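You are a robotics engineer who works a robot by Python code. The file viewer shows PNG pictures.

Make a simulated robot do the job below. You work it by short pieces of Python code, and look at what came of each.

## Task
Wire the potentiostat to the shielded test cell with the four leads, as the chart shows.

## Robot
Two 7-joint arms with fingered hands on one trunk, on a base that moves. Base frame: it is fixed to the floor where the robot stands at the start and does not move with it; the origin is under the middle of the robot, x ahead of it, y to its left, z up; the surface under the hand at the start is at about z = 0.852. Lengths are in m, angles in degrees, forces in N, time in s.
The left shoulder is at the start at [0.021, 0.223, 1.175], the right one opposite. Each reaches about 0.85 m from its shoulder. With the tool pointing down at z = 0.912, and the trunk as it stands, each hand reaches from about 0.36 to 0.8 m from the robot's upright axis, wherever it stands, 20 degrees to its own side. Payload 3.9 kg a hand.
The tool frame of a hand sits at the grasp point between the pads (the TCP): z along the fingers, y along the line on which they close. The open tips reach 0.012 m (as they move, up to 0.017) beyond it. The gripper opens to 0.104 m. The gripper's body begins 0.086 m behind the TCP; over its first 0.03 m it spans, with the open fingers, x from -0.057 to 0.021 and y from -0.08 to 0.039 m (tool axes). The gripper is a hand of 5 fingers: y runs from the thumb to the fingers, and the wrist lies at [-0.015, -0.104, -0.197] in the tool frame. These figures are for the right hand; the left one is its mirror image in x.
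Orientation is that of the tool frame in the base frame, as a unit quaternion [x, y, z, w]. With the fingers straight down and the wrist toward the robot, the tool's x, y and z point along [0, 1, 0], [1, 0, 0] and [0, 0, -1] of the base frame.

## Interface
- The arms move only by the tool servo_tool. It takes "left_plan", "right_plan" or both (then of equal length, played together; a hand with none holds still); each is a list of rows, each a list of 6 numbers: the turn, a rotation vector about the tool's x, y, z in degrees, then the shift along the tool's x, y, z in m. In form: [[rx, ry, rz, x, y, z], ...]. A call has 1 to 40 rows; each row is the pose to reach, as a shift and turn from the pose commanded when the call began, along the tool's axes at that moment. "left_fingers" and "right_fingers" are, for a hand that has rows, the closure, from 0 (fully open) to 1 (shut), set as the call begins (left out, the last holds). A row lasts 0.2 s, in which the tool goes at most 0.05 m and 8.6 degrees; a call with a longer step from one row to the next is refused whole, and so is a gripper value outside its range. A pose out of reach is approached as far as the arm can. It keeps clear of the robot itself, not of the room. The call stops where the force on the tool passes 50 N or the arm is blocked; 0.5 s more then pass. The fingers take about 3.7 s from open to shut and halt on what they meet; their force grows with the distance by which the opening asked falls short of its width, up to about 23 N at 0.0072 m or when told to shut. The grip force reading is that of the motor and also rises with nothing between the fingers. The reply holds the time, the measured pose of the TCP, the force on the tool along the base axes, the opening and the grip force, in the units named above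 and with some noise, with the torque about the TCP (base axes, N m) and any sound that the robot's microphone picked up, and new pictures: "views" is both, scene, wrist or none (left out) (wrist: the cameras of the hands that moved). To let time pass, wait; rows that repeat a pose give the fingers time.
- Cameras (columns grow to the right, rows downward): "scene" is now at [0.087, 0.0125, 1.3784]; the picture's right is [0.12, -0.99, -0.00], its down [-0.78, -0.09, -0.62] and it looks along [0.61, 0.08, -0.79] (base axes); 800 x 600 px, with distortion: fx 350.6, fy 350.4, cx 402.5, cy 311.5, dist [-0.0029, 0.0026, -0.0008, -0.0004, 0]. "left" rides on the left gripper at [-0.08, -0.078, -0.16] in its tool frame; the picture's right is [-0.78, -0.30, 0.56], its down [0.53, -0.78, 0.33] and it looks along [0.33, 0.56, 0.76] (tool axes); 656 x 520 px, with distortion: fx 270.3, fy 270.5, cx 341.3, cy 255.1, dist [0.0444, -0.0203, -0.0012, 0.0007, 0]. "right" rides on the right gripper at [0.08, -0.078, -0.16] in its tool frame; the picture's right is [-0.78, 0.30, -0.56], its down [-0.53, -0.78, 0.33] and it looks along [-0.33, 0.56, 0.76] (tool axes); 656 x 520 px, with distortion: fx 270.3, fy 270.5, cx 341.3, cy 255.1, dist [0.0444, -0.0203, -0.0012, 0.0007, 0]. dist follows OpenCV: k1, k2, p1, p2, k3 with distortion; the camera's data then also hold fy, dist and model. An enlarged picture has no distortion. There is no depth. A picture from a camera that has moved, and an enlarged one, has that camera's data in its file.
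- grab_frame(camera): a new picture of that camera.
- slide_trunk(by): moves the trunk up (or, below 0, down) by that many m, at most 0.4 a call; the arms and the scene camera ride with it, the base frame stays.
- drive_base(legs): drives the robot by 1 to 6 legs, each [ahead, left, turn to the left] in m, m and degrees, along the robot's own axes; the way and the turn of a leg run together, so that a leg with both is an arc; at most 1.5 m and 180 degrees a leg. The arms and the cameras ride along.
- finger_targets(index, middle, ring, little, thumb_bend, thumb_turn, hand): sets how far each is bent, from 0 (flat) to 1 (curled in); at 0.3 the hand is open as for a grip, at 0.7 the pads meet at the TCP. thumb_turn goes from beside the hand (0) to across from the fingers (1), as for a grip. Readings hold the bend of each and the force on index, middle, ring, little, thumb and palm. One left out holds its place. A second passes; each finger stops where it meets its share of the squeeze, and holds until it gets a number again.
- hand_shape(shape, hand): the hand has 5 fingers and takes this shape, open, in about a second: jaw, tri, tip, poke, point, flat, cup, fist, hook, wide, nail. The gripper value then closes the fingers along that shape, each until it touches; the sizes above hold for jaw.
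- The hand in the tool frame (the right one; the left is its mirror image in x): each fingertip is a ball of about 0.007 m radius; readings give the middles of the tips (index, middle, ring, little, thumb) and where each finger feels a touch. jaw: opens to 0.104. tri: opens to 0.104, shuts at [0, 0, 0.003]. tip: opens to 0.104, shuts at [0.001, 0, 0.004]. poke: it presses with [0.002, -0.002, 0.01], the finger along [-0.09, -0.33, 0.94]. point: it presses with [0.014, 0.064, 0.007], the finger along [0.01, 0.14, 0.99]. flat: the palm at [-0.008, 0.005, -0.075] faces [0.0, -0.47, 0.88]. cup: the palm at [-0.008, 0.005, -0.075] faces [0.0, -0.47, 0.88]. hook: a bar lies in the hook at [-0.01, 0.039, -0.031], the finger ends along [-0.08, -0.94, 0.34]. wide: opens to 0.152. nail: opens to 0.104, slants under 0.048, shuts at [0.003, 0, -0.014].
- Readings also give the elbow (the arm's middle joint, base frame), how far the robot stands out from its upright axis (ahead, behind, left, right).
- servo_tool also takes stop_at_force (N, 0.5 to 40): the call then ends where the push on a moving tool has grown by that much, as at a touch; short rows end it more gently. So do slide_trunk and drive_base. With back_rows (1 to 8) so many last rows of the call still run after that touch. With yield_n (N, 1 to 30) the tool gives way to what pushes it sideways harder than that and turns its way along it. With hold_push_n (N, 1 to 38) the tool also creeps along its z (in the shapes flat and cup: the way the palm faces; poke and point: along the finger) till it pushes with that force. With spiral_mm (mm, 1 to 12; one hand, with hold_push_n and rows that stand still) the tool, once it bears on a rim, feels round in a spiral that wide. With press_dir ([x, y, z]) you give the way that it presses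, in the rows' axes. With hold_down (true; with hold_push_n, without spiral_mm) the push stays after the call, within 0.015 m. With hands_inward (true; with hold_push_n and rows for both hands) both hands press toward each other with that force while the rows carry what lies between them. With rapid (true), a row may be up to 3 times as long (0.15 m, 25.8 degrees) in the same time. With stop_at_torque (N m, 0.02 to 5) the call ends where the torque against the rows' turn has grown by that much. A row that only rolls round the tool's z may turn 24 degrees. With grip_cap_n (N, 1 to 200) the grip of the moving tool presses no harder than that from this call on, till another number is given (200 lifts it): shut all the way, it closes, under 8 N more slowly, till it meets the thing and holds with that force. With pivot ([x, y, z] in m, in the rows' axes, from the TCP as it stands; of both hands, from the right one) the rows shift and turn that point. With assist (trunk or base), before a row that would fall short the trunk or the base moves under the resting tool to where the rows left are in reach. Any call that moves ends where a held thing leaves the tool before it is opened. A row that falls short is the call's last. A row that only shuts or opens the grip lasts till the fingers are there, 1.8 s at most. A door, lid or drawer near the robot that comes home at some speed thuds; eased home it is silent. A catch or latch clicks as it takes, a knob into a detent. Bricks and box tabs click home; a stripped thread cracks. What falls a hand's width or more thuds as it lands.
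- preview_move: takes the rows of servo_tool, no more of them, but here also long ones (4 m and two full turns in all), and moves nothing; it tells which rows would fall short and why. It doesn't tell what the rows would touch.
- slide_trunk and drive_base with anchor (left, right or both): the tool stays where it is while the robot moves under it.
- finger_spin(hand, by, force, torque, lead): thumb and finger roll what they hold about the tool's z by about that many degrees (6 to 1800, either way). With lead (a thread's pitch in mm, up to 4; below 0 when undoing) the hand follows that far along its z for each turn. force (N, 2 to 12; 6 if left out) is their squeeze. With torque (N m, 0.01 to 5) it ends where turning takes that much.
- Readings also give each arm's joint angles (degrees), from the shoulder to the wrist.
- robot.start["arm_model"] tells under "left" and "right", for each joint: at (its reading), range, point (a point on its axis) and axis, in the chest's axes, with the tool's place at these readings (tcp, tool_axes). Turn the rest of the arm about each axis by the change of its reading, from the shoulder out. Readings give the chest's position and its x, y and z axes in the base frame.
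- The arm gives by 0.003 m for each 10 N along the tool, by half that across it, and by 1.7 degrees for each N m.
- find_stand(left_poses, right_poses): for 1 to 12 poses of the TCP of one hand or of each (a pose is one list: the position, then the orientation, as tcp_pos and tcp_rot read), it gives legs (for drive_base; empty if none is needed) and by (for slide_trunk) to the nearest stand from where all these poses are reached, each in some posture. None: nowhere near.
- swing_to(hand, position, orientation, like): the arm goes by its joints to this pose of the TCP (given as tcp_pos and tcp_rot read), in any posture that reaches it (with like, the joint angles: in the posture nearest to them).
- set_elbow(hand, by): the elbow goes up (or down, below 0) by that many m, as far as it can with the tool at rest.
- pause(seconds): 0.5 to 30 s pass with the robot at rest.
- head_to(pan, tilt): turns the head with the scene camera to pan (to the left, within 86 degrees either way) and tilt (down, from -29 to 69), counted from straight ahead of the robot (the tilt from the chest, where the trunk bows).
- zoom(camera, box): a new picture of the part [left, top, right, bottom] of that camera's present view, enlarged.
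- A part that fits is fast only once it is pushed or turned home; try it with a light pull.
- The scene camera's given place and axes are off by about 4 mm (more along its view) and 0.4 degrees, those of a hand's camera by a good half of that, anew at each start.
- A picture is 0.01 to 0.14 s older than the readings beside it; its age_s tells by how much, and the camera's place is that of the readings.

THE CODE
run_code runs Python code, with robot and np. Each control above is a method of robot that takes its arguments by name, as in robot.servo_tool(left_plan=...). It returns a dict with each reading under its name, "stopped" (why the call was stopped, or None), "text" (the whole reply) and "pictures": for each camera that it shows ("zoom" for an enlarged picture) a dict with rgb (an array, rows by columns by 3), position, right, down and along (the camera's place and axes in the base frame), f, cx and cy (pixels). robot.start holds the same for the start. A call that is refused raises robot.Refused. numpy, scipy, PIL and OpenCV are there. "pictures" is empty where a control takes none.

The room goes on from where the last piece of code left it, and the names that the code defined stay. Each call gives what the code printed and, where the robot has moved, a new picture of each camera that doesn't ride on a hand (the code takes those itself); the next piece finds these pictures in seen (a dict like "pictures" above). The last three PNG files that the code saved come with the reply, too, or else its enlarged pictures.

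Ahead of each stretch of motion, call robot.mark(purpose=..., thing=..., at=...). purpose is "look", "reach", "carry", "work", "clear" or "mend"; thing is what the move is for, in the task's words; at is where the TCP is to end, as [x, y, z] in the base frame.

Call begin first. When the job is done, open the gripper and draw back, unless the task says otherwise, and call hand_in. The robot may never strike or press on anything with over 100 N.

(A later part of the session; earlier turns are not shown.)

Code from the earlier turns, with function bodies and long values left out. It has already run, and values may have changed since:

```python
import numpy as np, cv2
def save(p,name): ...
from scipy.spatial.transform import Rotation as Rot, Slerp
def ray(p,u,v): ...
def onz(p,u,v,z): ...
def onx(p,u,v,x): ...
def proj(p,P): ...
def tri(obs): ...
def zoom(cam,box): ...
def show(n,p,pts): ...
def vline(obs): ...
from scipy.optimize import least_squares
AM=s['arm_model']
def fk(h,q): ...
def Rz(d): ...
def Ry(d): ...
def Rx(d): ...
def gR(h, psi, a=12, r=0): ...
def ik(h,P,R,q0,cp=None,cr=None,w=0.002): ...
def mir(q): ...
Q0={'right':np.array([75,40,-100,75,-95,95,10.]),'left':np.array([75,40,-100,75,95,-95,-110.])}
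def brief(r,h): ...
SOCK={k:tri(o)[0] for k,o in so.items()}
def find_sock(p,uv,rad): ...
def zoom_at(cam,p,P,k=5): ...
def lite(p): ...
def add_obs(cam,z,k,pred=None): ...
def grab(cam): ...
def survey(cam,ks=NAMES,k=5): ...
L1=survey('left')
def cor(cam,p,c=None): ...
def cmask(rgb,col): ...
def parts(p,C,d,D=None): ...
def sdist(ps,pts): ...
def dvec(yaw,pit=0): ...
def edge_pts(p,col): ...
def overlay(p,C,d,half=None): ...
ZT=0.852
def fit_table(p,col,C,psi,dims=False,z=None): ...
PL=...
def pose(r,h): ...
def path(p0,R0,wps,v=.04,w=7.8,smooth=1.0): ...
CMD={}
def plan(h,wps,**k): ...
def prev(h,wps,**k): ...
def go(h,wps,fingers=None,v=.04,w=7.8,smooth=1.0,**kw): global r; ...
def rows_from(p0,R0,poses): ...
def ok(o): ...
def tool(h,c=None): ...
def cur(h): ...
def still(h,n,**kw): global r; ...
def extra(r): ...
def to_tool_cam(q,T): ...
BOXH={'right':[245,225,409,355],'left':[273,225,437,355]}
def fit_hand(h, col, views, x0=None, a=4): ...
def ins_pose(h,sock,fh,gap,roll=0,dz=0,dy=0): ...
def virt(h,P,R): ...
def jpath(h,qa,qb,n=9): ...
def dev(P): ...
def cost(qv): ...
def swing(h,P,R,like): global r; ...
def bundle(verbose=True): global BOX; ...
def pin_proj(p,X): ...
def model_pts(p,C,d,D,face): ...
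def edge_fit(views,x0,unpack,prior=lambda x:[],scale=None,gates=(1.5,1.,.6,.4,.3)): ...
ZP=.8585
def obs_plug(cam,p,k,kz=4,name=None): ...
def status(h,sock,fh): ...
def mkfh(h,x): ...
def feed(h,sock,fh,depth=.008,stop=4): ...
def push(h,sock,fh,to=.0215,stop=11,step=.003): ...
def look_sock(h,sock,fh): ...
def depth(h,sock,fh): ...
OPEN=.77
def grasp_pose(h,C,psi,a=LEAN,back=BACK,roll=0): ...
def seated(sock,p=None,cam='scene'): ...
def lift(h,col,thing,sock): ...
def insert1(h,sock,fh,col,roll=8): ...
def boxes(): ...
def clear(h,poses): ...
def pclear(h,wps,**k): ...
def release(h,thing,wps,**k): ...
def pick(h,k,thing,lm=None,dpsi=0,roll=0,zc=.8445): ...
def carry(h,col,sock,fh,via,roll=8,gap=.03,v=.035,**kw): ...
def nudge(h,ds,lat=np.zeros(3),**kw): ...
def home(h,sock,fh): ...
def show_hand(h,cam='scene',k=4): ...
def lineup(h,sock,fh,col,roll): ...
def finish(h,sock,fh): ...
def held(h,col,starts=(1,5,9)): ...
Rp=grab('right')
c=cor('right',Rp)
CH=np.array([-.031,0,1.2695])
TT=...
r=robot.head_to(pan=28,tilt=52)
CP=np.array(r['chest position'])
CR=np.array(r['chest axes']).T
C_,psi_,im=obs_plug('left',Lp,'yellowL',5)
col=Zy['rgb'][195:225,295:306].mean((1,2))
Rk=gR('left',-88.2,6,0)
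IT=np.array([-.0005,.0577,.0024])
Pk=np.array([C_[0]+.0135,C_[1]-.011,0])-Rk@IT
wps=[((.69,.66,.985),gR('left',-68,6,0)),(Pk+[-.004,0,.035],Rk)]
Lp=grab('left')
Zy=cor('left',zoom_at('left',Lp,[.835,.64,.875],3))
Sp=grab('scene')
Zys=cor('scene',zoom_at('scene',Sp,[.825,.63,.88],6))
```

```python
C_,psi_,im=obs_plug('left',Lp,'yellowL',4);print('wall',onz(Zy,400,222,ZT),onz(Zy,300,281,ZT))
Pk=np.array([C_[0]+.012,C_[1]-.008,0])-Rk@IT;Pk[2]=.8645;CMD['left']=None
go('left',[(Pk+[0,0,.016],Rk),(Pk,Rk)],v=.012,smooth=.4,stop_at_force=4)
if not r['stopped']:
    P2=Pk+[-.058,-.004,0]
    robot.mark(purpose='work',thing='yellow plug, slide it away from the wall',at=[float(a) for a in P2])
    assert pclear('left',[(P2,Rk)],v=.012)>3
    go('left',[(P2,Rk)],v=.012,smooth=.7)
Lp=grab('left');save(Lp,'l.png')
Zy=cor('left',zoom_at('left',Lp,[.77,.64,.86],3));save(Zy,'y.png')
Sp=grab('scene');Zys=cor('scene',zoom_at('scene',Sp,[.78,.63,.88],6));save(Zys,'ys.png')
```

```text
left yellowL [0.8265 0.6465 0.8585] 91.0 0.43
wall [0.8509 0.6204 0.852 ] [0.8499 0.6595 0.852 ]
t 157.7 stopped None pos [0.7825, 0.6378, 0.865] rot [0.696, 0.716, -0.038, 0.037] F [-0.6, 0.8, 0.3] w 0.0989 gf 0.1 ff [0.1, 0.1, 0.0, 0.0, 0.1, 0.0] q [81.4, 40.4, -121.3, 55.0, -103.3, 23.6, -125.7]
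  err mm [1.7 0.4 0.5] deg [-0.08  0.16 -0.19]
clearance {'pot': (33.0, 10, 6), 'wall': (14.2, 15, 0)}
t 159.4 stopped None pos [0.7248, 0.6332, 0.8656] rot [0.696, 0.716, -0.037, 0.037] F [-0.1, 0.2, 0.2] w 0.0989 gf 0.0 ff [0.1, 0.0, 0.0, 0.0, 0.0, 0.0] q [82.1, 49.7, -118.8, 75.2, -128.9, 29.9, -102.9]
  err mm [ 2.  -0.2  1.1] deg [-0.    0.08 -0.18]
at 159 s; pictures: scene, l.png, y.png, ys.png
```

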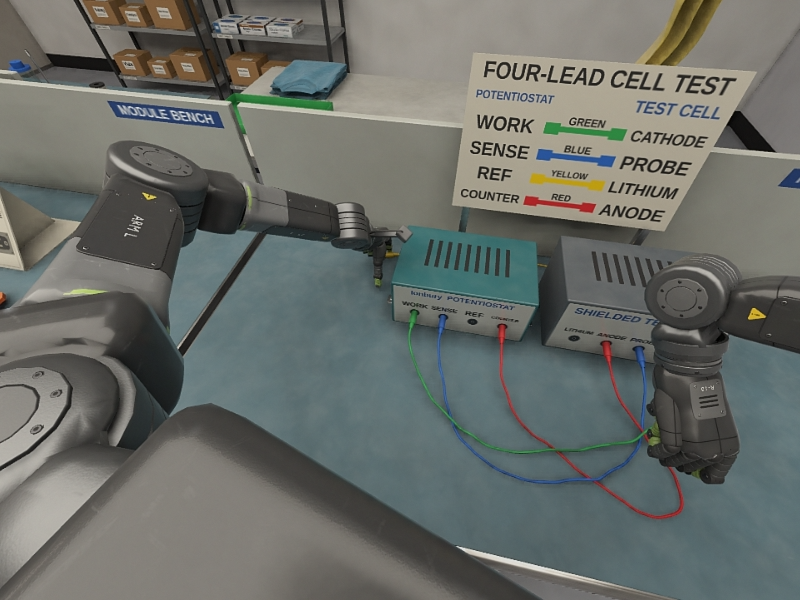

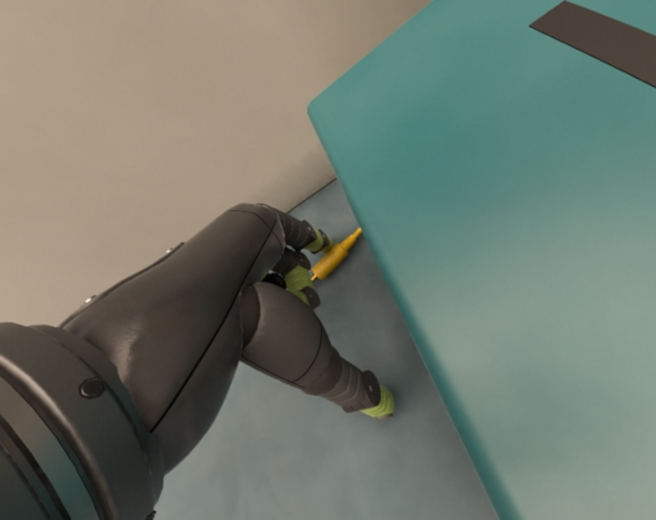

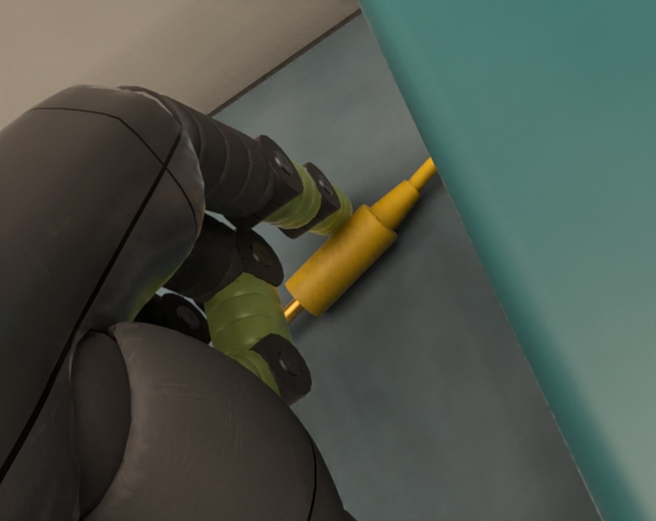

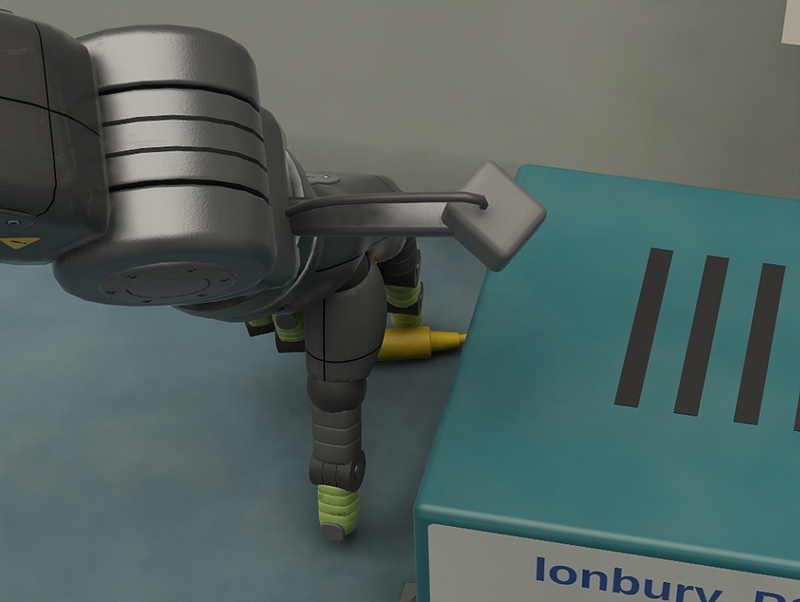

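```python
a_=onz(Zy,298,305,ZP);b_=onz(Zy,378,223,ZP);PL['yellowL']=((a_+b_)/2,np.degrees(np.arctan2(*(a_-b_)[[1,0]])));print(PL['yellowL'])
C_,psi_,im=obs_plug('left',Lp,'yellowL',4);assert np.linalg.norm(C_-PL['yellowL'][0])<.003;PL['yellowL']=(C_,psi_)
Pg,Rg=grasp_pose('left',C_,psi_-180,back=0);print(clear('left',[(Pg,Rg)]))
p,R=cur('left');wps=[(p+[.012,0,.014],R),(Pg+[0,0,.036],Rg)]
assert ok(prev('left',wps,v=.005,w=3)) and pclear('left',wps,v=.005,w=3)>8
robot.mark(purpose='reach',thing='yellow lead, left plug',at=[float(a) for a in Pg])
go('left',wps,v=.005,w=3,fingers=OPEN);print(r['left_fingertips'])
Lp=grab('left');save(Lp,'l.png');C2,ps2,im=obs_plug('left',Lp,'yellowL',4);save(im,'pk.png')
if r['left_grip_width']<.032 and np.linalg.norm(C2-C_)<.004 and abs(ps2-psi_)<5:
    BACK=0;pick('left','yellowL','yellow lead, left plug',dpsi=-180,zc=.8445)
```

```text
(array([0.7683, 0.6372, 0.8585]), np.float64(109.58877851623056))
left yellowL [0.7676 0.6397 0.8585] 108.8 0.34
{'pot': (12.2, 10, 0), 'wall': (24.3, 15, 0)}
13 rows: every row is in reach
left fingertips at the last pose, as now bent (base frame): [[0.824, 0.659, 0.879], [0.761, 0.652, 0.928], [0.753, 0.667, 0.935], [0.748, 0.678, 0.94], [0.713, 0.621, 0.88]]
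clearance {'pot': (33.9, 10, 0), 'wall': (24.3, 15, 12)}
t 162.3 stopped None pos [0.7704, 0.6412, 0.8814] rot [0.584, 0.811, -0.024, 0.037] F [-0.8, -0.3, -1.2] w 0.024 gf 0.0 ff [0.1, 0.0, 0.0, 0.0, 0.0, 0.0] q [82.3, 42.5, -116.4, 64.6, -124.8, 40.4, -94.7]
  err mm [ 2.5 -0.5  0.6] deg [ 0.03 -0.25 -0.3 ]
[[-0.0017, 0.019, -0.0136], [0.0089, -0.0044, -0.0474], [0.0246, -0.0066, -0.0546], [0.0358, -0.0075, -0.0624], [-0.0017, -0.0205, -0.0153]]
left yellowL [0.7603 0.6363 0.8585] 104.8 0.76
at 162 s; pictures: scene, l.png, pk.png
```

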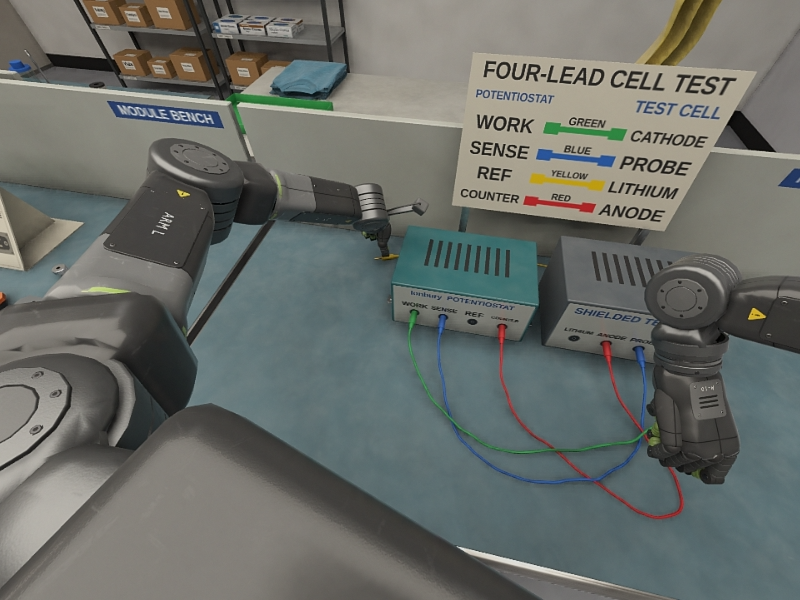

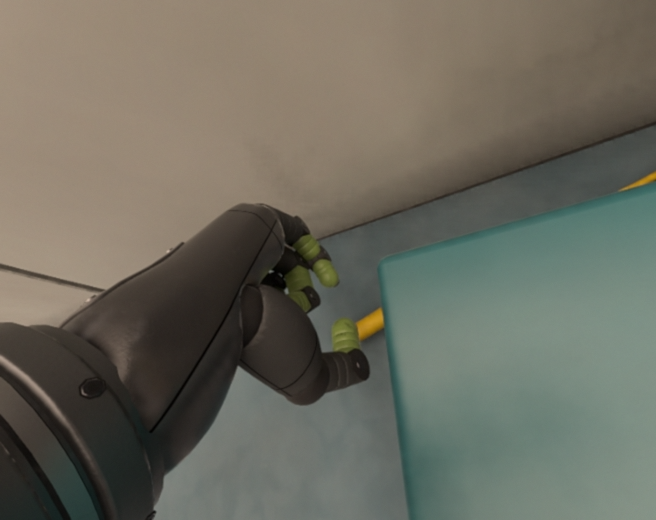

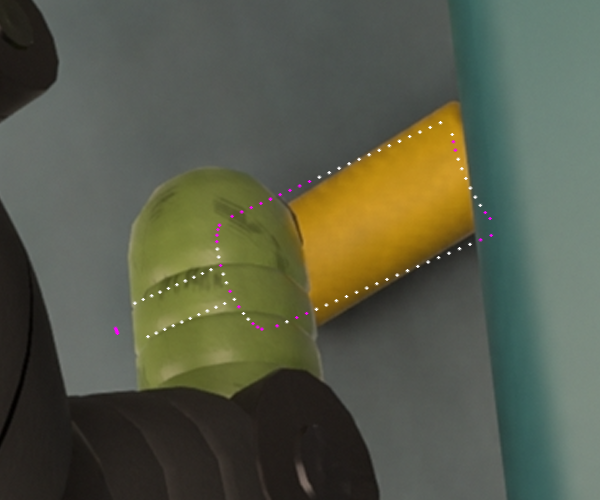

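```python
Sp=grab('scene');PL['yellowL']=(np.array([.7605,.636,ZP]),111)
C_,psi_,im=obs_plug('scene',Sp,'yellowL',6)
Zy=cor('left',zoom_at('left',Lp,C_,4))
save(np.hstack([im,overlay(Zy,C_,dvec(np.radians(psi_)),250)]),'pk.png')
for dps,a in((0,5),(-8,8),(-12,8)):print(dps,a,clear('left',[grasp_pose('left',C_,psi_-180+dps,a=a,back=0)]))
```

```text
scene yellowL [0.761  0.6341 0.8585] 110.9 0.48
0 5 {'pot': (12.2, 10, 0), 'wall': (31.5, 15, 0)}
-8 8 {'pot': (15.3, 10, 0), 'wall': (30.5, 15, 0)}
-12 8 {'pot': (15.3, 10, 0), 'wall': (30.1, 15, 0)}
at 162 s; pictures: pk.png
```

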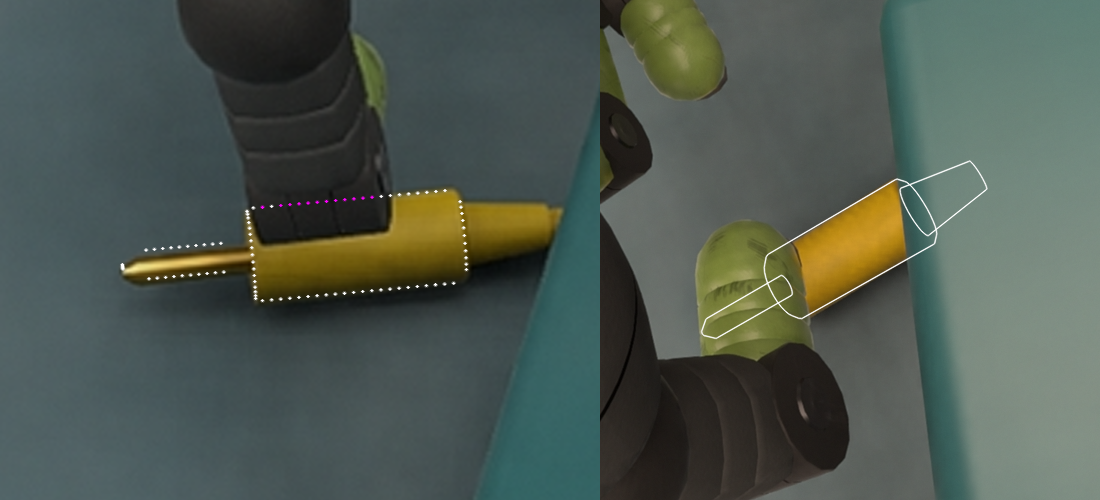

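```python
def pick_at(h,P,Rg,thing,zc=.8445):
    P=P.copy();P[2]=zc+.0025
    robot.mark(purpose='reach',thing=thing,at=[float(a) for a in P]);CMD[h]=None
    go(h,[(P+[0,0,.018],Rg),(P,Rg)],v=[.02,.012],smooth=.7)
    assert np.linalg.norm(r[h+'_wrist_force'])<6
    p,R=tool(h);dv=P-p;dv[2]=zc-p[2]
    still(h,0,rows=rows_from(p,R,[(p+dv,R)]*3),hold_push_n=3)
    if r[h+'_wrist_force'][2]<1.2 and max(r[h+'_finger forces'])<1:still(h,3,hold_push_n=3)
    assert tool(h)[0][2]<zc+.002
    still(h,2,fingers=1,hold_push_n=3,grip_cap_n=5)
    print(r[h+'_fingertips']);save(zoom(h,BOXH[h]),'zr.png')
Pg,Rg=grasp_pose('left',C_,-70,a=6,back=.001)
pick_at('left',Pg,Rg,'yellow lead, left plug')
def leash(hh,L=.72,a0=.25):
    # horizontal span of a dragged lead whose held end is hh over the bench
    from scipy.optimize import brentq
    if hh<.01:return L+.04
    if np.hypot(L,a0)-a0>hh:
        s_=brentq(lambda s_:np.hypot(s_,a0+.5*(L-s_))-(a0+.5*(L-s_))-hh,0,L);a=a0+.5*(L-s_);return a*np.arcsinh(s_/a)+L-s_+.04
    g=lambda v:(lambda a:np.hypot(L+v,a)-np.hypot(v,a))(max(a0-.5*v,1e-3))
    v=brentq(lambda v:g(v)-hh,0,.499);a=a0-.5*v;return a*(np.arcsinh((L+v)/a)-np.arcsinh(v/a))+.04
def simulate(h,wps,X,**k):
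    q=np.array(r[h+'_joint angles']);X=np.array(X,float)
    for i,(P,R) in enumerate(path(*cur(h),wps,**k)):
        L=leash(P[2]+.013-ZP);dv=P[:2]-X;n=np.linalg.norm(dv)
        if n>L:X=X+dv/n*(n-L)
        if i%2==0:
            q,e,m,el=ik(h,P,R,q,w=1e-4);print(i,P.round(2),'tail',X.round(3),q.round(0),round(e,3))
    print('tail end',X)
p,R=cur('left')
W1=[(p+[0,.004,.03],R),((.775,.73,1.06),gR('left',-75,0,-12)),((.795,.90,1.42),gR('left',-70,-10,-35))];V1=[.009,.03,.03]
simulate('left',W1,[.843,-.095],v=V1);prev('left',W1,v=V1);pclear('left',W1,v=V1)
```

```text
t 163.5 stopped None pos [0.7584, 0.6369, 0.8486] rot [0.574, 0.817, -0.029, 0.041] F [0.3, 0.3, -0.3] w 0.024 gf 0.0 ff [0.0, 0.0, 0.1, 0.0, 0.0, 0.1] q [78.3, 41.3, -116.2, 63.4, -129.0, 38.9, -88.6]
  err mm [-2.6  0.1  1.6] deg [ 0.22  0.1  -0.18]
t 164.6 stopped None pos [0.7605, 0.6351, 0.8449] rot [0.573, 0.818, -0.03, 0.043] F [-0.9, 0.4, 5.4] w 0.0242 gf 0.2 ff [2.0, 0.0, 0.0, 0.0, 3.3, 0.0] q [77.6, 40.5, -116.0, 62.0, -128.8, 38.3, -88.8]
  meanF [-1.16, 0.72, 4.75] tool [0.7607 0.6362 0.8446]
  * left_touch [[-0.0035, 0.0185, -0.007], None, None, None, [0.0019, -0.0225, -0.0085]]
t 166.3 stopped None pos [0.7602, 0.6352, 0.8449] rot [0.573, 0.818, -0.03, 0.043] F [-0.5, 0.4, 2.6] w 0.0082 gf 5.1 ff [6.2, 0.1, 0.0, 0.0, 5.7, 0.0] q [77.7, 40.6, -116.1, 62.2, -128.9, 38.4, -88.6]
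  meanF [0.32, 0.24, 3.19] tool [0.7603 0.6363 0.8446]
  * left_touch [[-0.0043, 0.0072, -0.012], None, None, None, [-0.0021, -0.0084, -0.013]]
[[-0.0042, 0.0099, -0.0147], [0.0086, -0.0037, -0.0542], [0.0247, -0.0072, -0.0619], [0.0364, -0.0073, -0.0668], [-0.0029, -0.0126, -0.0153]]
0 [0.76 0.64 0.85] tail [ 0.843 -0.095] [  78.   41. -116.   62. -129.   38.  -89.] 0.0
2 [0.76 0.64 0.86] tail [ 0.843 -0.095] [  79.   42. -116.   65. -128.   40.  -90.] 0.0
4 [0.76 0.65 0.89] tail [ 0.843 -0.095] [  81.   46. -113.   69. -129.   43.  -93.] 0.0
6 [0.77 0.67 0.94] tail [ 0.84  -0.063] [  84.   52. -108.   75. -132.   48.  -97.] 0.0
8 [0.77 0.7  1.  ] tail [ 0.836 -0.018] [  87.   57. -104.   79. -133.   52. -104.] 0.0
10 [0.77 0.72 1.05] tail [0.831 0.031] [  89.   62.  -99.   82. -134.   55. -111.] 0.0
12 [0.78 0.75 1.1 ] tail [0.827 0.084] [  91.   64.  -93.   84. -134.   59. -117.] 0.0
14 [0.78 0.77 1.15] tail [0.823 0.14 ] [  93.   66.  -88.   84. -135.   63. -122.] 0.0
16 [0.78 0.8  1.21] tail [0.82 0.2 ] [  95.   67.  -83.   82. -137.   66. -128.] 0.0
18 [0.79 0.82 1.26] tail [0.816 0.263] [  98.   67.  -78.   79. -138.   68. -134.] 0.0
20 [0.79 0.85 1.31] tail [0.813 0.329] [ 100.   65.  -74.   75. -140.   69. -140.] 0.0
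22 [0.79 0.88 1.37] tail [0.81  0.399] [ 104.   63.  -70.   68. -143.   70. -147.] 0.0
24 [0.79 0.9  1.41] tail [0.808 0.465] [ 107.   60.  -67.   62. -145.   68. -153.] 0.0
tail end [0.8077 0.4754]
26 rows: every row is in reach
left fingertips at the last pose, as now bent (base frame): [[0.799, 0.895, 1.435], [0.764, 0.888, 1.461], [0.751, 0.898, 1.468], [0.743, 0.906, 1.474], [0.78, 0.889, 1.423]]
clearance {'pot': (15.2, 10, 0), 'wall': (22.1, 15, 12)}
at 166 s; pictures: scene, zr.png
```

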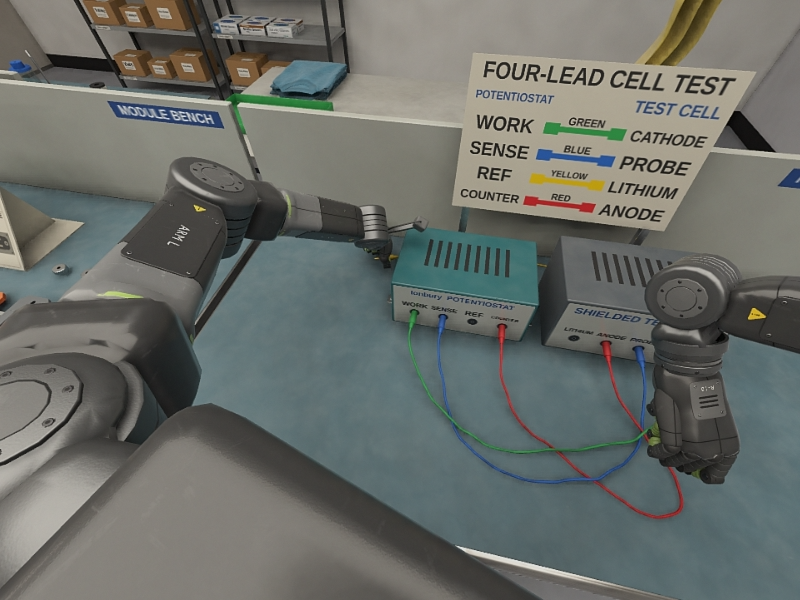

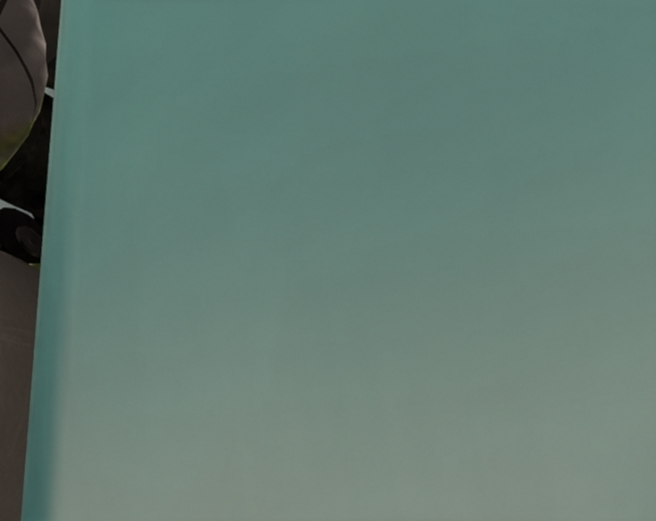

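```python
p,R=cur('left')
WA=[(p+[0,.004,.03],R),((.797,.72,1.03),gR('left',-78,0,-22))];VA=[.009,.028]
assert ok(prev('left',WA,v=VA)) and pclear('left',WA,v=VA)>5
robot.mark(purpose='carry',thing='yellow lead, draw it out from behind the boxes',at=[.28,.42,.845])
go('left',WA,v=VA,grip_cap_n=17);print(r.get('left_touch'))
def views(P,k=3):
    global Lp,Sp
    Lp=grab('left');save(Lp,'l.png');z=zoom_at('left',Lp,P,k)
    if z is not None:save(z,'y.png')
    Sp=grab('scene');return z
z=views([.83,.4,.87])
print(tool('left')[0],Lp['position'])
```

```text
12 rows: every row is in reach
left fingertips at the last pose, as now bent (base frame): [[0.802, 0.718, 1.045], [0.772, 0.724, 1.077], [0.763, 0.739, 1.083], [0.759, 0.749, 1.088], [0.781, 0.714, 1.037]]
clearance {'pot': (15.2, 10, 0), 'wall': (10.7, 15, 11)}
t 169.1 stopped None pos [0.7988, 0.722, 1.0292] rot [0.617, 0.764, 0.145, 0.118] F [0.2, 1.0, -0.2] w 0.0057 gf 17.6 ff [16.3, 0.0, 0.1, 0.0, 16.6, 0.0] q [95.3, 58.6, -116.4, 82.0, -150.3, 44.2, -91.0]
  err mm [ 1.8  2.  -0.8] deg [-0.17  0.42  0.14]
[[-0.0059, 0.0054, -0.0133], None, None, None, [-0.0037, -0.0072, -0.0146]]
[0.7991 0.7225 1.0285] [0.6876 0.6171 1.1491]
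at 169 s; pictures: scene, l.png, y.png
```

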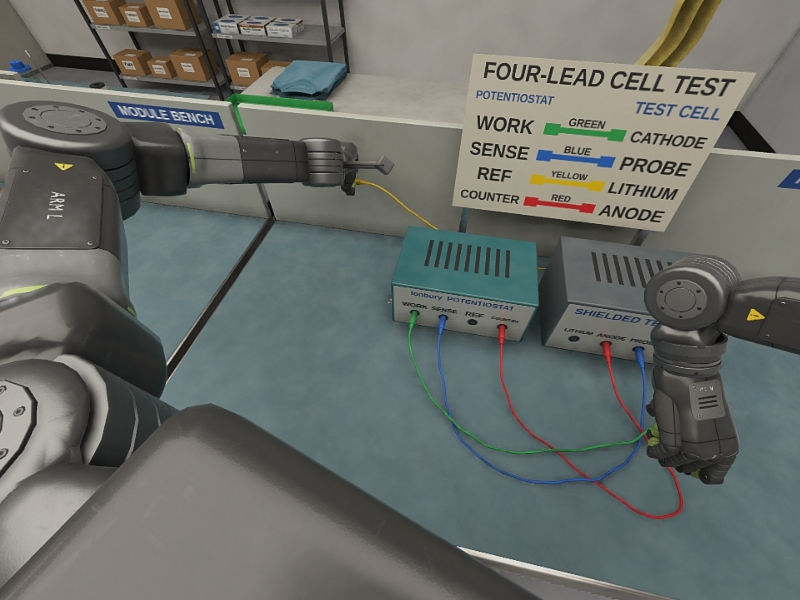

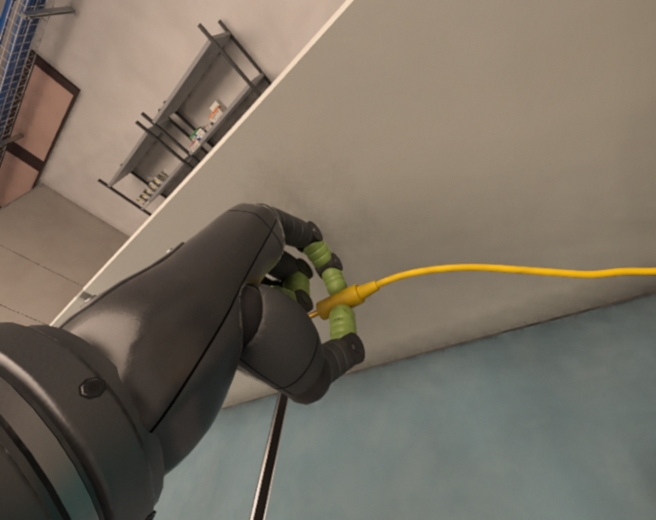

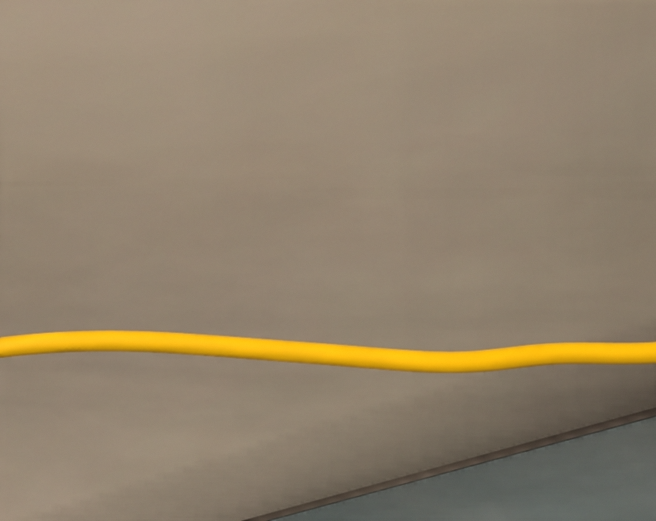

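```python
WB=[((.806,.775,1.13),gR('left',-80,-6,-26))];WC=[((.826,.81,1.22),gR('left',-78,-12,-32)),((.83,.85,1.31),gR('left',-76,-16,-36))]
assert ok(prev('left',WB+WC,v=.028)) and pclear('left',WB+WC,v=.028)>2
go('left',WB,v=.028,smooth=.3,stop_at_force=4)
if not r['stopped']:go('left',WC,v=.028)
z=views([.83,.6,.9]);save(zoom('scene',[330,90,570,270]),'y.png')
```

```text
14 rows: every row is in reach
left fingertips at the last pose, as now bent (base frame): [[0.834, 0.842, 1.322], [0.798, 0.835, 1.354], [0.785, 0.845, 1.362], [0.778, 0.854, 1.367], [0.815, 0.838, 1.313]]
clearance {'wall': (6.2, 15, 3)}
t 174.5 stopped None pos [0.808, 0.7744, 1.1275] rot [0.617, 0.754, 0.201, 0.103] F [-0.4, -0.2, -0.2] w 0.0059 gf 16.6 ff [14.3, 0.0, 0.0, 0.0, 14.8, 0.0] q [105.9, 64.1, -115.2, 82.5, -143.6, 46.9, -108.5]
  err mm [ 2.  -0.6 -2.5] deg [-0.19  0.5   0.03]
t 177.3 stopped None pos [0.8302, 0.8516, 1.3069] rot [0.546, 0.77, 0.321, 0.082] F [-0.4, -0.3, -0.7] w 0.0059 gf 17.0 ff [14.8, 0.0, 0.0, 0.0, 15.6, 0.1] q [120.1, 59.8, -112.9, 70.0, -141.7, 55.2, -125.6]
  err mm [ 0.2  1.6 -3.1] deg [-0.06  0.3   0.14]
at 178 s; pictures: scene, l.png, y.png
```

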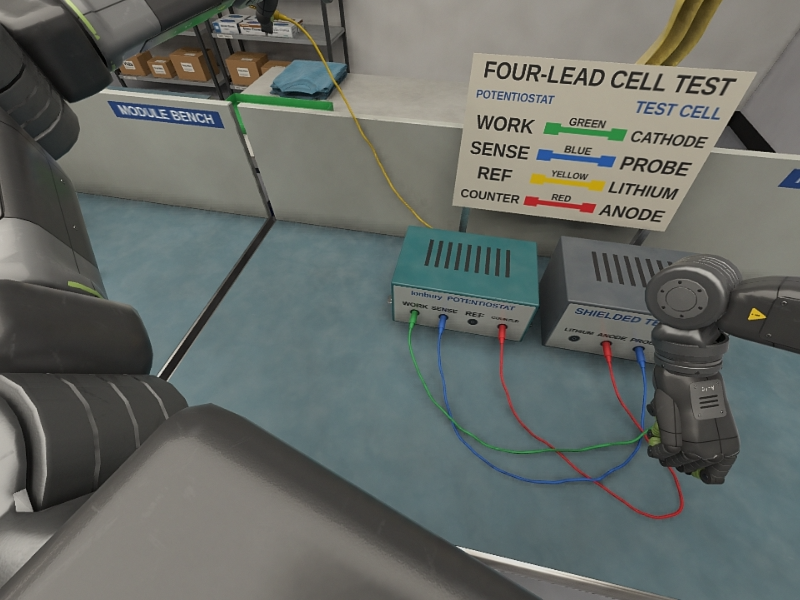

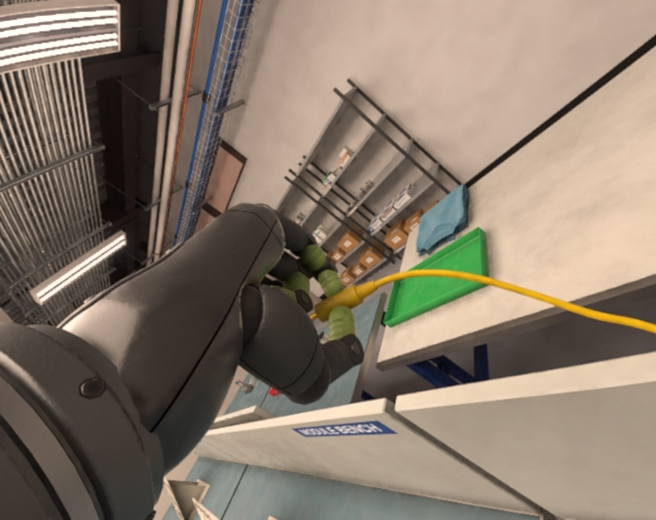

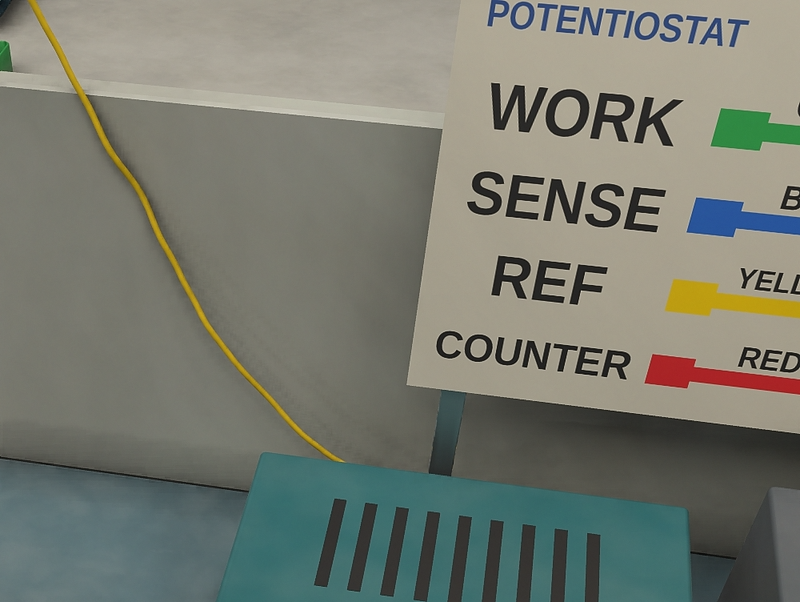

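```python
c=cor('scene',Sp);pts=np.array([onx(c,u,v,.832) for u,v in[(285,17),(300,24),(315,45),(340,93),(358,128),(373,148),(394,191),(414,213),(432,227)]])
print(pts.round(3),np.linalg.norm(np.diff(pts,axis=0),axis=1).sum())
WD=[((.825,.905,1.42),gR('left',-70,-18,-42))]
WE=[((.72,1.06,1.45),gR('left',-55,-20,-38)),((.52,1.12,1.47),gR('left',-35,-20,-30)),((.33,1.04,1.47),gR('left',-10,-20,-15))]
simulate('left',WD+WE,[.828,.36],v=.028);prev('left',WD+WE,v=.028);
```

```text
[[0.832 0.819 1.31 ]
 [0.832 0.794 1.302]
 [0.832 0.772 1.274]
 [0.832 0.737 1.2  ]
 [0.832 0.707 1.138]
 [0.832 0.677 1.1  ]
 [0.832 0.633 1.003]
 [0.832 0.584 0.95 ]
 [0.832 0.537 0.917]] 0.4971965012483185
0 [0.83 0.85 1.32] tail [0.828 0.36 ] [ 120.   60. -112.   69. -142.   55. -126.] 0.0
2 [0.83 0.87 1.36] tail [0.828 0.389] [ 121.   59. -109.   65. -143.   57. -131.] 0.0
4 [0.82 0.9  1.4 ] tail [0.828 0.457] [ 123.   57. -105.   59. -144.   57. -135.] 0.0
6 [0.8  0.94 1.43] tail [0.825 0.519] [ 125.   58. -103.   57. -145.   60. -139.] 0.0
8 [0.77 0.98 1.43] tail [0.82  0.575] [ 128.   61. -104.   57. -146.   63. -142.] 0.0
10 [0.74 1.02 1.44] tail [0.811 0.633] [ 131.   63. -104.   55. -147.   65. -146.] 0.0
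12 [0.71 1.06 1.45] tail [0.8   0.685] [ 135.   66. -105.   55. -148.   68. -149.] 0.0
14 [0.66 1.08 1.46] tail [0.788 0.721] [ 142.   70. -107.   61. -151.   77. -150.] 0.0
16 [0.61 1.09 1.46] tail [0.77  0.758] [ 148.   73. -108.   66. -154.   85. -153.] 0.0
18 [0.55 1.11 1.47] tail [0.747 0.798] [ 154.   76. -109.   69. -157.   92. -156.] 0.0
20 [0.5  1.11 1.47] tail [0.726 0.827] [ 162.   78. -112.   73. -161.  101. -159.] 0.0
22 [0.45 1.09 1.47] tail [0.713 0.84 ] [ 169.   78. -115.   78. -163.  113. -159.] 0.0
24 [0.4  1.07 1.47] tail [0.694 0.855] [ 170.   74. -117.   70. -164.  115. -161.] 0.135
26 [0.35 1.05 1.47] tail [0.668 0.871] [ 170.   66. -118.   54. -164.  115. -164.] 0.278
28 [0.33 1.04 1.47] tail [0.654 0.879] [ 170.   60. -120.   43. -163.  115. -166.] 0.332
tail end [0.6536 0.8786]
29 rows: left hand would fall short: row 24, 25, 26, 27, 28, 29 (row 24: joint 1, 5, 6 at its end (1 is at the shoulder); short by 0.019 m and 3.0 degrees; another posture of the arm reaches the last pose; with assist the robot looks for a place from which the rows are in reach)
left fingertips at the last pose, as now bent (base frame): [[0.34, 1.043, 1.483], [0.339, 1.02, 1.525], [0.326, 1.016, 1.537], [0.316, 1.015, 1.544], [0.336, 1.022, 1.479]]
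at 178 s; pictures: scene
```

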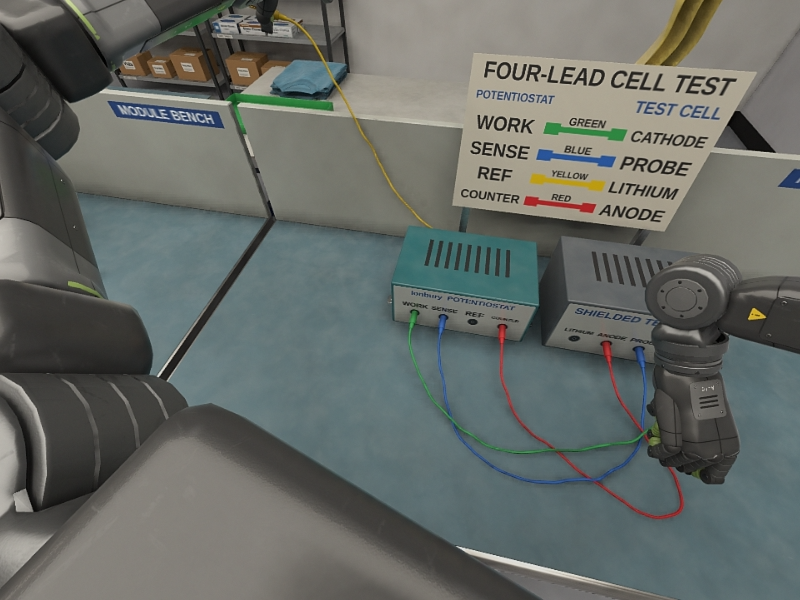

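```python
def ikp(h,P,qref,wt=(1,1,1,.5,1,1,2)):
    Pl=CR.T@(np.array(P)-CP);rg=np.array(AM[h]['range']);mid=rg.mean(1);half=(rg[:,1]-rg[:,0])/2
    f=lambda q:np.r_[(fk(h,q)[0]-Pl)*100,(q-qref)*np.array(wt)/60,1.0*((q-mid)/half)**7]
    q=least_squares(f,np.clip(qref,rg[:,0]+1,rg[:,1]-1),bounds=(rg[:,0],rg[:,1]),x_scale=30).x
    p,R,pts=fk(h,q);R=CR@R;print(P,q.round(0),'exit',(-R[:,0]).round(2),'toolz',R[:,2].round(2),'wrist',(CP+CR@pts[5]).round(2),'elbow',(CP+CR@pts[3]).round(2));return np.array(P,float),R
qa=np.array(r['left_joint angles']);qb=np.array([56,17,-95,100,-87,89,91.])
pp=[((.828,.89,1.40),.03),((.82,.92,1.47),.07),((.76,.95,1.52),.13),((.60,.94,1.55),.25),((.44,.87,1.55),.38),((.35,.77,1.38),.55),((.31,.60,1.12),.75),((.28,.44,.90),.96)]
WP=[ikp('left',P,qa+(qb-qa)*t) for P,t in pp]
simulate('left',WP,[.828,.32],v=.04);
```

```text
(0.828, 0.89, 1.4) [ 125.   59. -106.   58. -133.   54. -119.] exit [ 0.51 -0.83  0.22] toolz [ 0.6   0.17 -0.78] wrist [0.64 0.81 1.49] elbow [0.36 0.86 1.38]
(0.82, 0.92, 1.47) [ 129.   57. -104.   50. -133.   54. -110.] exit [ 0.53 -0.7   0.48] toolz [ 0.73  0.08 -0.68] wrist [0.62 0.84 1.54] elbow [0.36 0.85 1.39]
(0.76, 0.95, 1.52) [ 136.   64.  -97.   57. -131.   62.  -97.] exit [ 0.46 -0.44  0.77] toolz [ 0.84 -0.08 -0.54] wrist [0.56 0.88 1.58] elbow [0.32 0.88 1.39]
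(0.6, 0.94, 1.55) [ 135.   90.  -75.   95. -127.   73.  -72.] exit [ 0.1  -0.02  1.  ] toolz [ 0.94 -0.31 -0.1 ] wrist [0.38 0.9  1.56] elbow [0.23 0.95 1.29]
(0.44, 0.87, 1.55) [ 135.  105.  -58.  126. -119.   84.  -44.] exit [-0.16  0.26  0.95] toolz [ 0.91 -0.34  0.24] wrist [0.22 0.84 1.51] elbow [0.17 0.96 1.23]
(0.35, 0.77, 1.38) [125. 120. -48. 128. -54. 101.  -8.] exit [0.63 0.74 0.23] toolz [ 0.76 -0.65 -0.  ] wrist [0.18 0.87 1.48] elbow [0.09 0.95 1.2 ]
(0.31, 0.6, 1.12) [100.  69. -93. 133. -44. 104.  39.] exit [ 0.57  0.72 -0.41] toolz [-0.21 -0.35 -0.91] wrist [0.43 0.6  1.31] elbow [0.35 0.89 1.3 ]
(0.28, 0.44, 0.9) [ 64.  26. -96. 116. -85.  88.  83.] exit [ 0.37  0.93 -0.02] toolz [ 0.04 -0.03 -1.  ] wrist [0.36 0.39 1.1 ] elbow [0.43 0.69 1.14]
0 [0.83 0.85 1.32] tail [0.828 0.334] [ 120.   60. -112.   69. -141.   55. -125.] 0.0
2 [0.83 0.87 1.36] tail [0.828 0.392] [ 121.   60. -106.   64. -138.   55. -123.] 0.0
4 [0.83 0.9  1.42] tail [0.828 0.469] [ 123.   59.  -99.   56. -136.   56. -118.] 0.0
6 [0.81 0.92 1.47] tail [0.826 0.565] [ 124.   59.  -91.   52. -137.   57. -112.] 0.0
8 [0.77 0.94 1.51] tail [0.816 0.648] [ 126.   63.  -84.   56. -138.   63. -104.] 0.0
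10 [0.72 0.95 1.53] tail [0.799 0.711] [ 127.   73.  -77.   71. -136.   69.  -93.] 0.0
12 [0.65 0.94 1.54] tail [0.765 0.768] [ 128.   83.  -72.   86. -131.   72.  -80.] 0.0
14 [0.57 0.93 1.55] tail [0.715 0.815] [ 129.   93.  -67.  101. -126.   75.  -67.] 0.0
16 [0.5  0.9  1.55] tail [0.671 0.835] [ 130.  101.  -62.  116. -123.   79.  -54.] 0.0
18 [0.44 0.87 1.54] tail [0.644 0.842] [ 131.  105.  -55.  126. -116.   85.  -42.] 0.0
20 [0.42 0.85 1.51] tail [0.644 0.842] [ 121.  108.  -42.  127. -101.   92.  -33.] 0.0
22 [0.4  0.82 1.47] tail [0.644 0.842] [116. 111. -36. 127. -85.  96. -25.] 0.0
24 [0.38 0.8  1.44] tail [0.644 0.842] [115. 116. -36. 127. -71.  97. -18.] 0.0
26 [0.36 0.78 1.4 ] tail [0.644 0.842] [116. 121. -40. 127. -58.  97. -14.] 0.0
28 [0.35 0.76 1.36] tail [0.644 0.842] [110. 124. -41. 130. -49.  98. -10.] 0.0
30 [0.34 0.73 1.32] tail [0.644 0.842] [ 96. 123. -36. 134. -45. 100.  -5.] 0.0
32 [0.33 0.7  1.27] tail [0.644 0.842] [ 82. 117. -30. 137. -43. 102.   4.] 0.0
34 [0.33 0.67 1.23] tail [0.644 0.842] [ 64. 106. -20. 140. -42. 105.  17.] 0.0
36 [0.32 0.64 1.19] tail [0.644 0.842] [ 64.  81. -27. 140. -42. 115.  41.] 0.0
38 [0.31 0.62 1.14] tail [0.644 0.842] [ 66.  70. -45. 136. -44. 115.  48.] 0.0
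40 [0.31 0.58 1.09] tail [0.644 0.842] [ 59.  58. -52. 134. -52. 113.  58.] 0.0
42 [0.3  0.53 1.03] tail [0.644 0.842] [ 56.  48. -63. 133. -67. 108.  68.] 0.0
44 [0.29 0.49 0.96] tail [0.644 0.842] [ 54.  37. -75. 127. -81. 103.  77.] 0.0
46 [0.28 0.45 0.91] tail [0.644 0.842] [ 52.  27. -82. 117. -90. 100.  82.] 0.0
tail end [0.6439 0.8415]
at 178 s; pictures: none, as the robot has not moved
```

```python
def traj(h,Ps,ez,Rend,qb,wp=None):
    qa=np.array(r[h+'_joint angles']);n=len(Ps);rg=np.array(AM[h]['range']);mid=rg.mean(1);half=(rg[:,1]-rg[:,0])/2
    dl=np.linalg.norm(np.diff(np.vstack([cur(h)[0],Ps]),axis=0),axis=1)
    def f(x):
        Q=x.reshape(n,7);res=[];Rl=cur(h)[1]
        for i in range(n):
            p,R,_=fk(h,Q[i]);R=CR@R
            res+=list((CP+CR@p-Ps[i])*100)+[(-R[2,0]-ez[i])*6]+list(1.5*((Q[i]-mid)/half)**7)+list(cv2.Rodrigues(R@Rl.T)[0].ravel()*.5/np.sqrt(dl[i]));Rl=R
        res+=list(cv2.Rodrigues(R@Rend.T)[0].ravel()*30)
        return np.r_[res,(np.diff(np.vstack([qa,Q]),axis=0)/np.sqrt(dl)[:,None]/200).ravel()]
    t=np.cumsum(dl)/dl.sum();x0=np.array([qa+(qb-qa)*a**2 for a in t]).ravel()
    Q=least_squares(f,x0,x_scale=30,max_nfev=25).x.reshape(n,7);out=[]
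    for P,q in zip(Ps,Q):
        p,R,pts=fk(h,q);R=Rot.from_matrix(CR@R).as_matrix();print(P,q.round(0),'exit',(-R[:,0]).round(2),'toolz',R[:,2].round(2),'wrist',(CP+CR@pts[5]).round(2),'elbow',(CP+CR@pts[3]).round(2));out.append((np.array(P,float),R))
    return out
Ps=np.array([(.828,.89,1.40),(.82,.92,1.47),(.74,.95,1.52),(.50,.87,1.56),(.38,.82,1.40),(.33,.68,1.16),(.28,.44,.90)])
WP=traj('left',Ps,[-.3,-.3,-.3,-.25,-.15,-.05,.09],gR('left',80,6,0),qb)
o=robot.preview_move(left_plan=rows_from(*cur('left'),path(*cur('left'),WP,v=.06,w=14)));print(o['text'])
```

```text
[0.828 0.89  1.4  ] [ 128.   57. -115.   60. -137.   52. -138.] exit [ 0.42 -0.86 -0.28] toolz [ 0.5   0.48 -0.72] wrist [0.64 0.79 1.48] elbow [0.36 0.85 1.39]
[0.82 0.92 1.47] [ 132.   55. -114.   53. -138.   49. -144.] exit [ 0.46 -0.84 -0.28] toolz [ 0.55  0.53 -0.65] wrist [0.63 0.81 1.53] elbow [0.36 0.84 1.4 ]
[0.74 0.95 1.52] [ 142.   66. -108.   68. -142.   58. -151.] exit [ 0.49 -0.83 -0.27] toolz [ 0.58  0.54 -0.61] wrist [0.55 0.84 1.57] elbow [0.31 0.89 1.39]
[0.5  0.87 1.56] [ 135.   88.  -64.  117. -134.   86. -158.] exit [ 0.36 -0.91 -0.2 ] toolz [ 0.79  0.41 -0.46] wrist [0.29 0.8  1.56] elbow [0.24 0.95 1.3 ]
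[0.38 0.82 1.4 ] [ 121.  108.  -39.  137.  -96.  101. -146.] exit [ 0.17 -0.98 -0.09] toolz [ 0.6   0.18 -0.78] wrist [0.18 0.79 1.49] elbow [0.14 0.96 1.24]
[0.33 0.68 1.16] [ 141.   36. -139.  139.  -51.  110.   13.] exit [ 0.96  0.27 -0.06] toolz [-0.15  0.33 -0.93] wrist [0.37 0.51 1.31] elbow [0.36 0.76 1.48]
[0.28 0.44 0.9 ] [  82.   20. -116.  112.  -69.   69.   88.] exit [0.17 0.98 0.1 ] toolz [ 0.02  0.1  -0.99] wrist [0.38 0.39 1.09] elbow [0.46 0.65 1.22]
left hand would fall short: row 15, 16, 17, 18, 19, 20, 21, 22, 23, 24, 25, 26, 27, 28 (row 15: joint 4, 6 at its end (1 is at the shoulder); short by 0.03 m and 9.0 degrees; another posture of the arm reaches the last pose; with assist the robot looks for a place from which the rows are in reach)
left fingertips at the last pose, as now bent (base frame): [[0.273, 0.442, 0.914], [0.281, 0.423, 0.957], [0.281, 0.406, 0.963], [0.28, 0.394, 0.966], [0.293, 0.438, 0.915]]
at 178 s; pictures: scene
```

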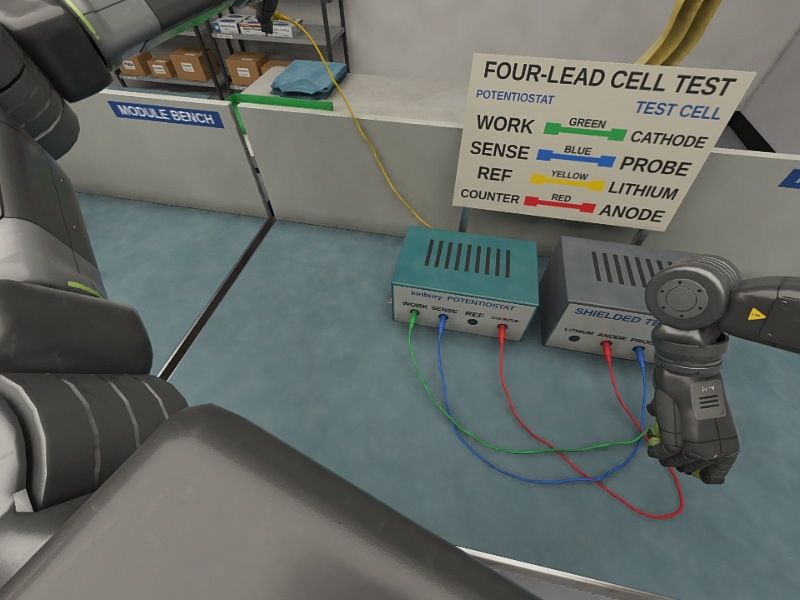

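```python
top=[((.828,.89,1.40),gR('left',-72,-18,-40)),((.82,.92,1.47),gR('left',-70,-18,-44)),((.74,.94,1.53),gR('left',-68,-18,-47)),((.52,.87,1.58),gR('left',-62,-14,-52))]
down=[((.50,.90,1.36),gR('left',-50,-8,-28)),((.46,.86,1.15),gR('left',-10,0,0)),((.36,.70,1.02),gR('left',40,4,8)),((.28,.44,.90),gR('left',80,6,0))]
o=robot.preview_move(left_plan=rows_from(*cur('left'),path(*cur('left'),top+down,v=.06,w=14)));print(o['text'])
simulate('left',top+down,[.828,.32],v=.06,w=14)
```

```text
left hand would fall short: row 13, 14, 15, 16, 17, 18, 19, 20, 21, 22, 23, 24, 25, 26, 27 (row 13: joint 1, 6 at its end (1 is at the shoulder); short by 0.02 m and 2.0 degrees; another posture of the arm reaches the last pose; with assist the robot looks for a place from which the rows are in reach)
left fingertips at the last pose, as now bent (base frame): [[0.273, 0.442, 0.914], [0.281, 0.423, 0.957], [0.281, 0.406, 0.963], [0.28, 0.394, 0.966], [0.293, 0.438, 0.915]]
0 [0.83 0.86 1.32] tail [0.828 0.343] [ 120.   60. -111.   69. -142.   55. -127.] 0.0
2 [0.83 0.9  1.42] tail [0.828 0.47 ] [ 122.   56. -102.   57. -144.   57. -139.] 0.0
4 [0.77 0.93 1.51] tail [0.813 0.632] [ 128.   59.  -92.   60. -148.   63. -147.] 0.0
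6 [0.67 0.92 1.55] tail [0.764 0.749] [ 131.   68.  -82.   83. -153.   81. -150.] 0.0
Traceback (most recent call last):
  File "code67", line 5, in <module>
    simulate('left',top+down,[.828,.32],v=.06,w=14)
    ~~~~~~~~^^^^^^^^^^^^^^^^^^^^^^^^^^^^^^^^^^^^^^^
  File "code61", line 26, in simulate
    L=leash(P[2]+.013-ZP);dv=P[:2]-X;n=np.linalg.norm(dv)
  File "code61", line 22, in leash
    v=brentq(lambda v:g(v)-hh,0,.499);a=a0-.5*v;return a*(np.arcsinh((L+v)/a)-np.arcsinh(v/a))+.04
ValueError: f(a) and f(b) must have different signs
at 178 s; pictures: scene
```

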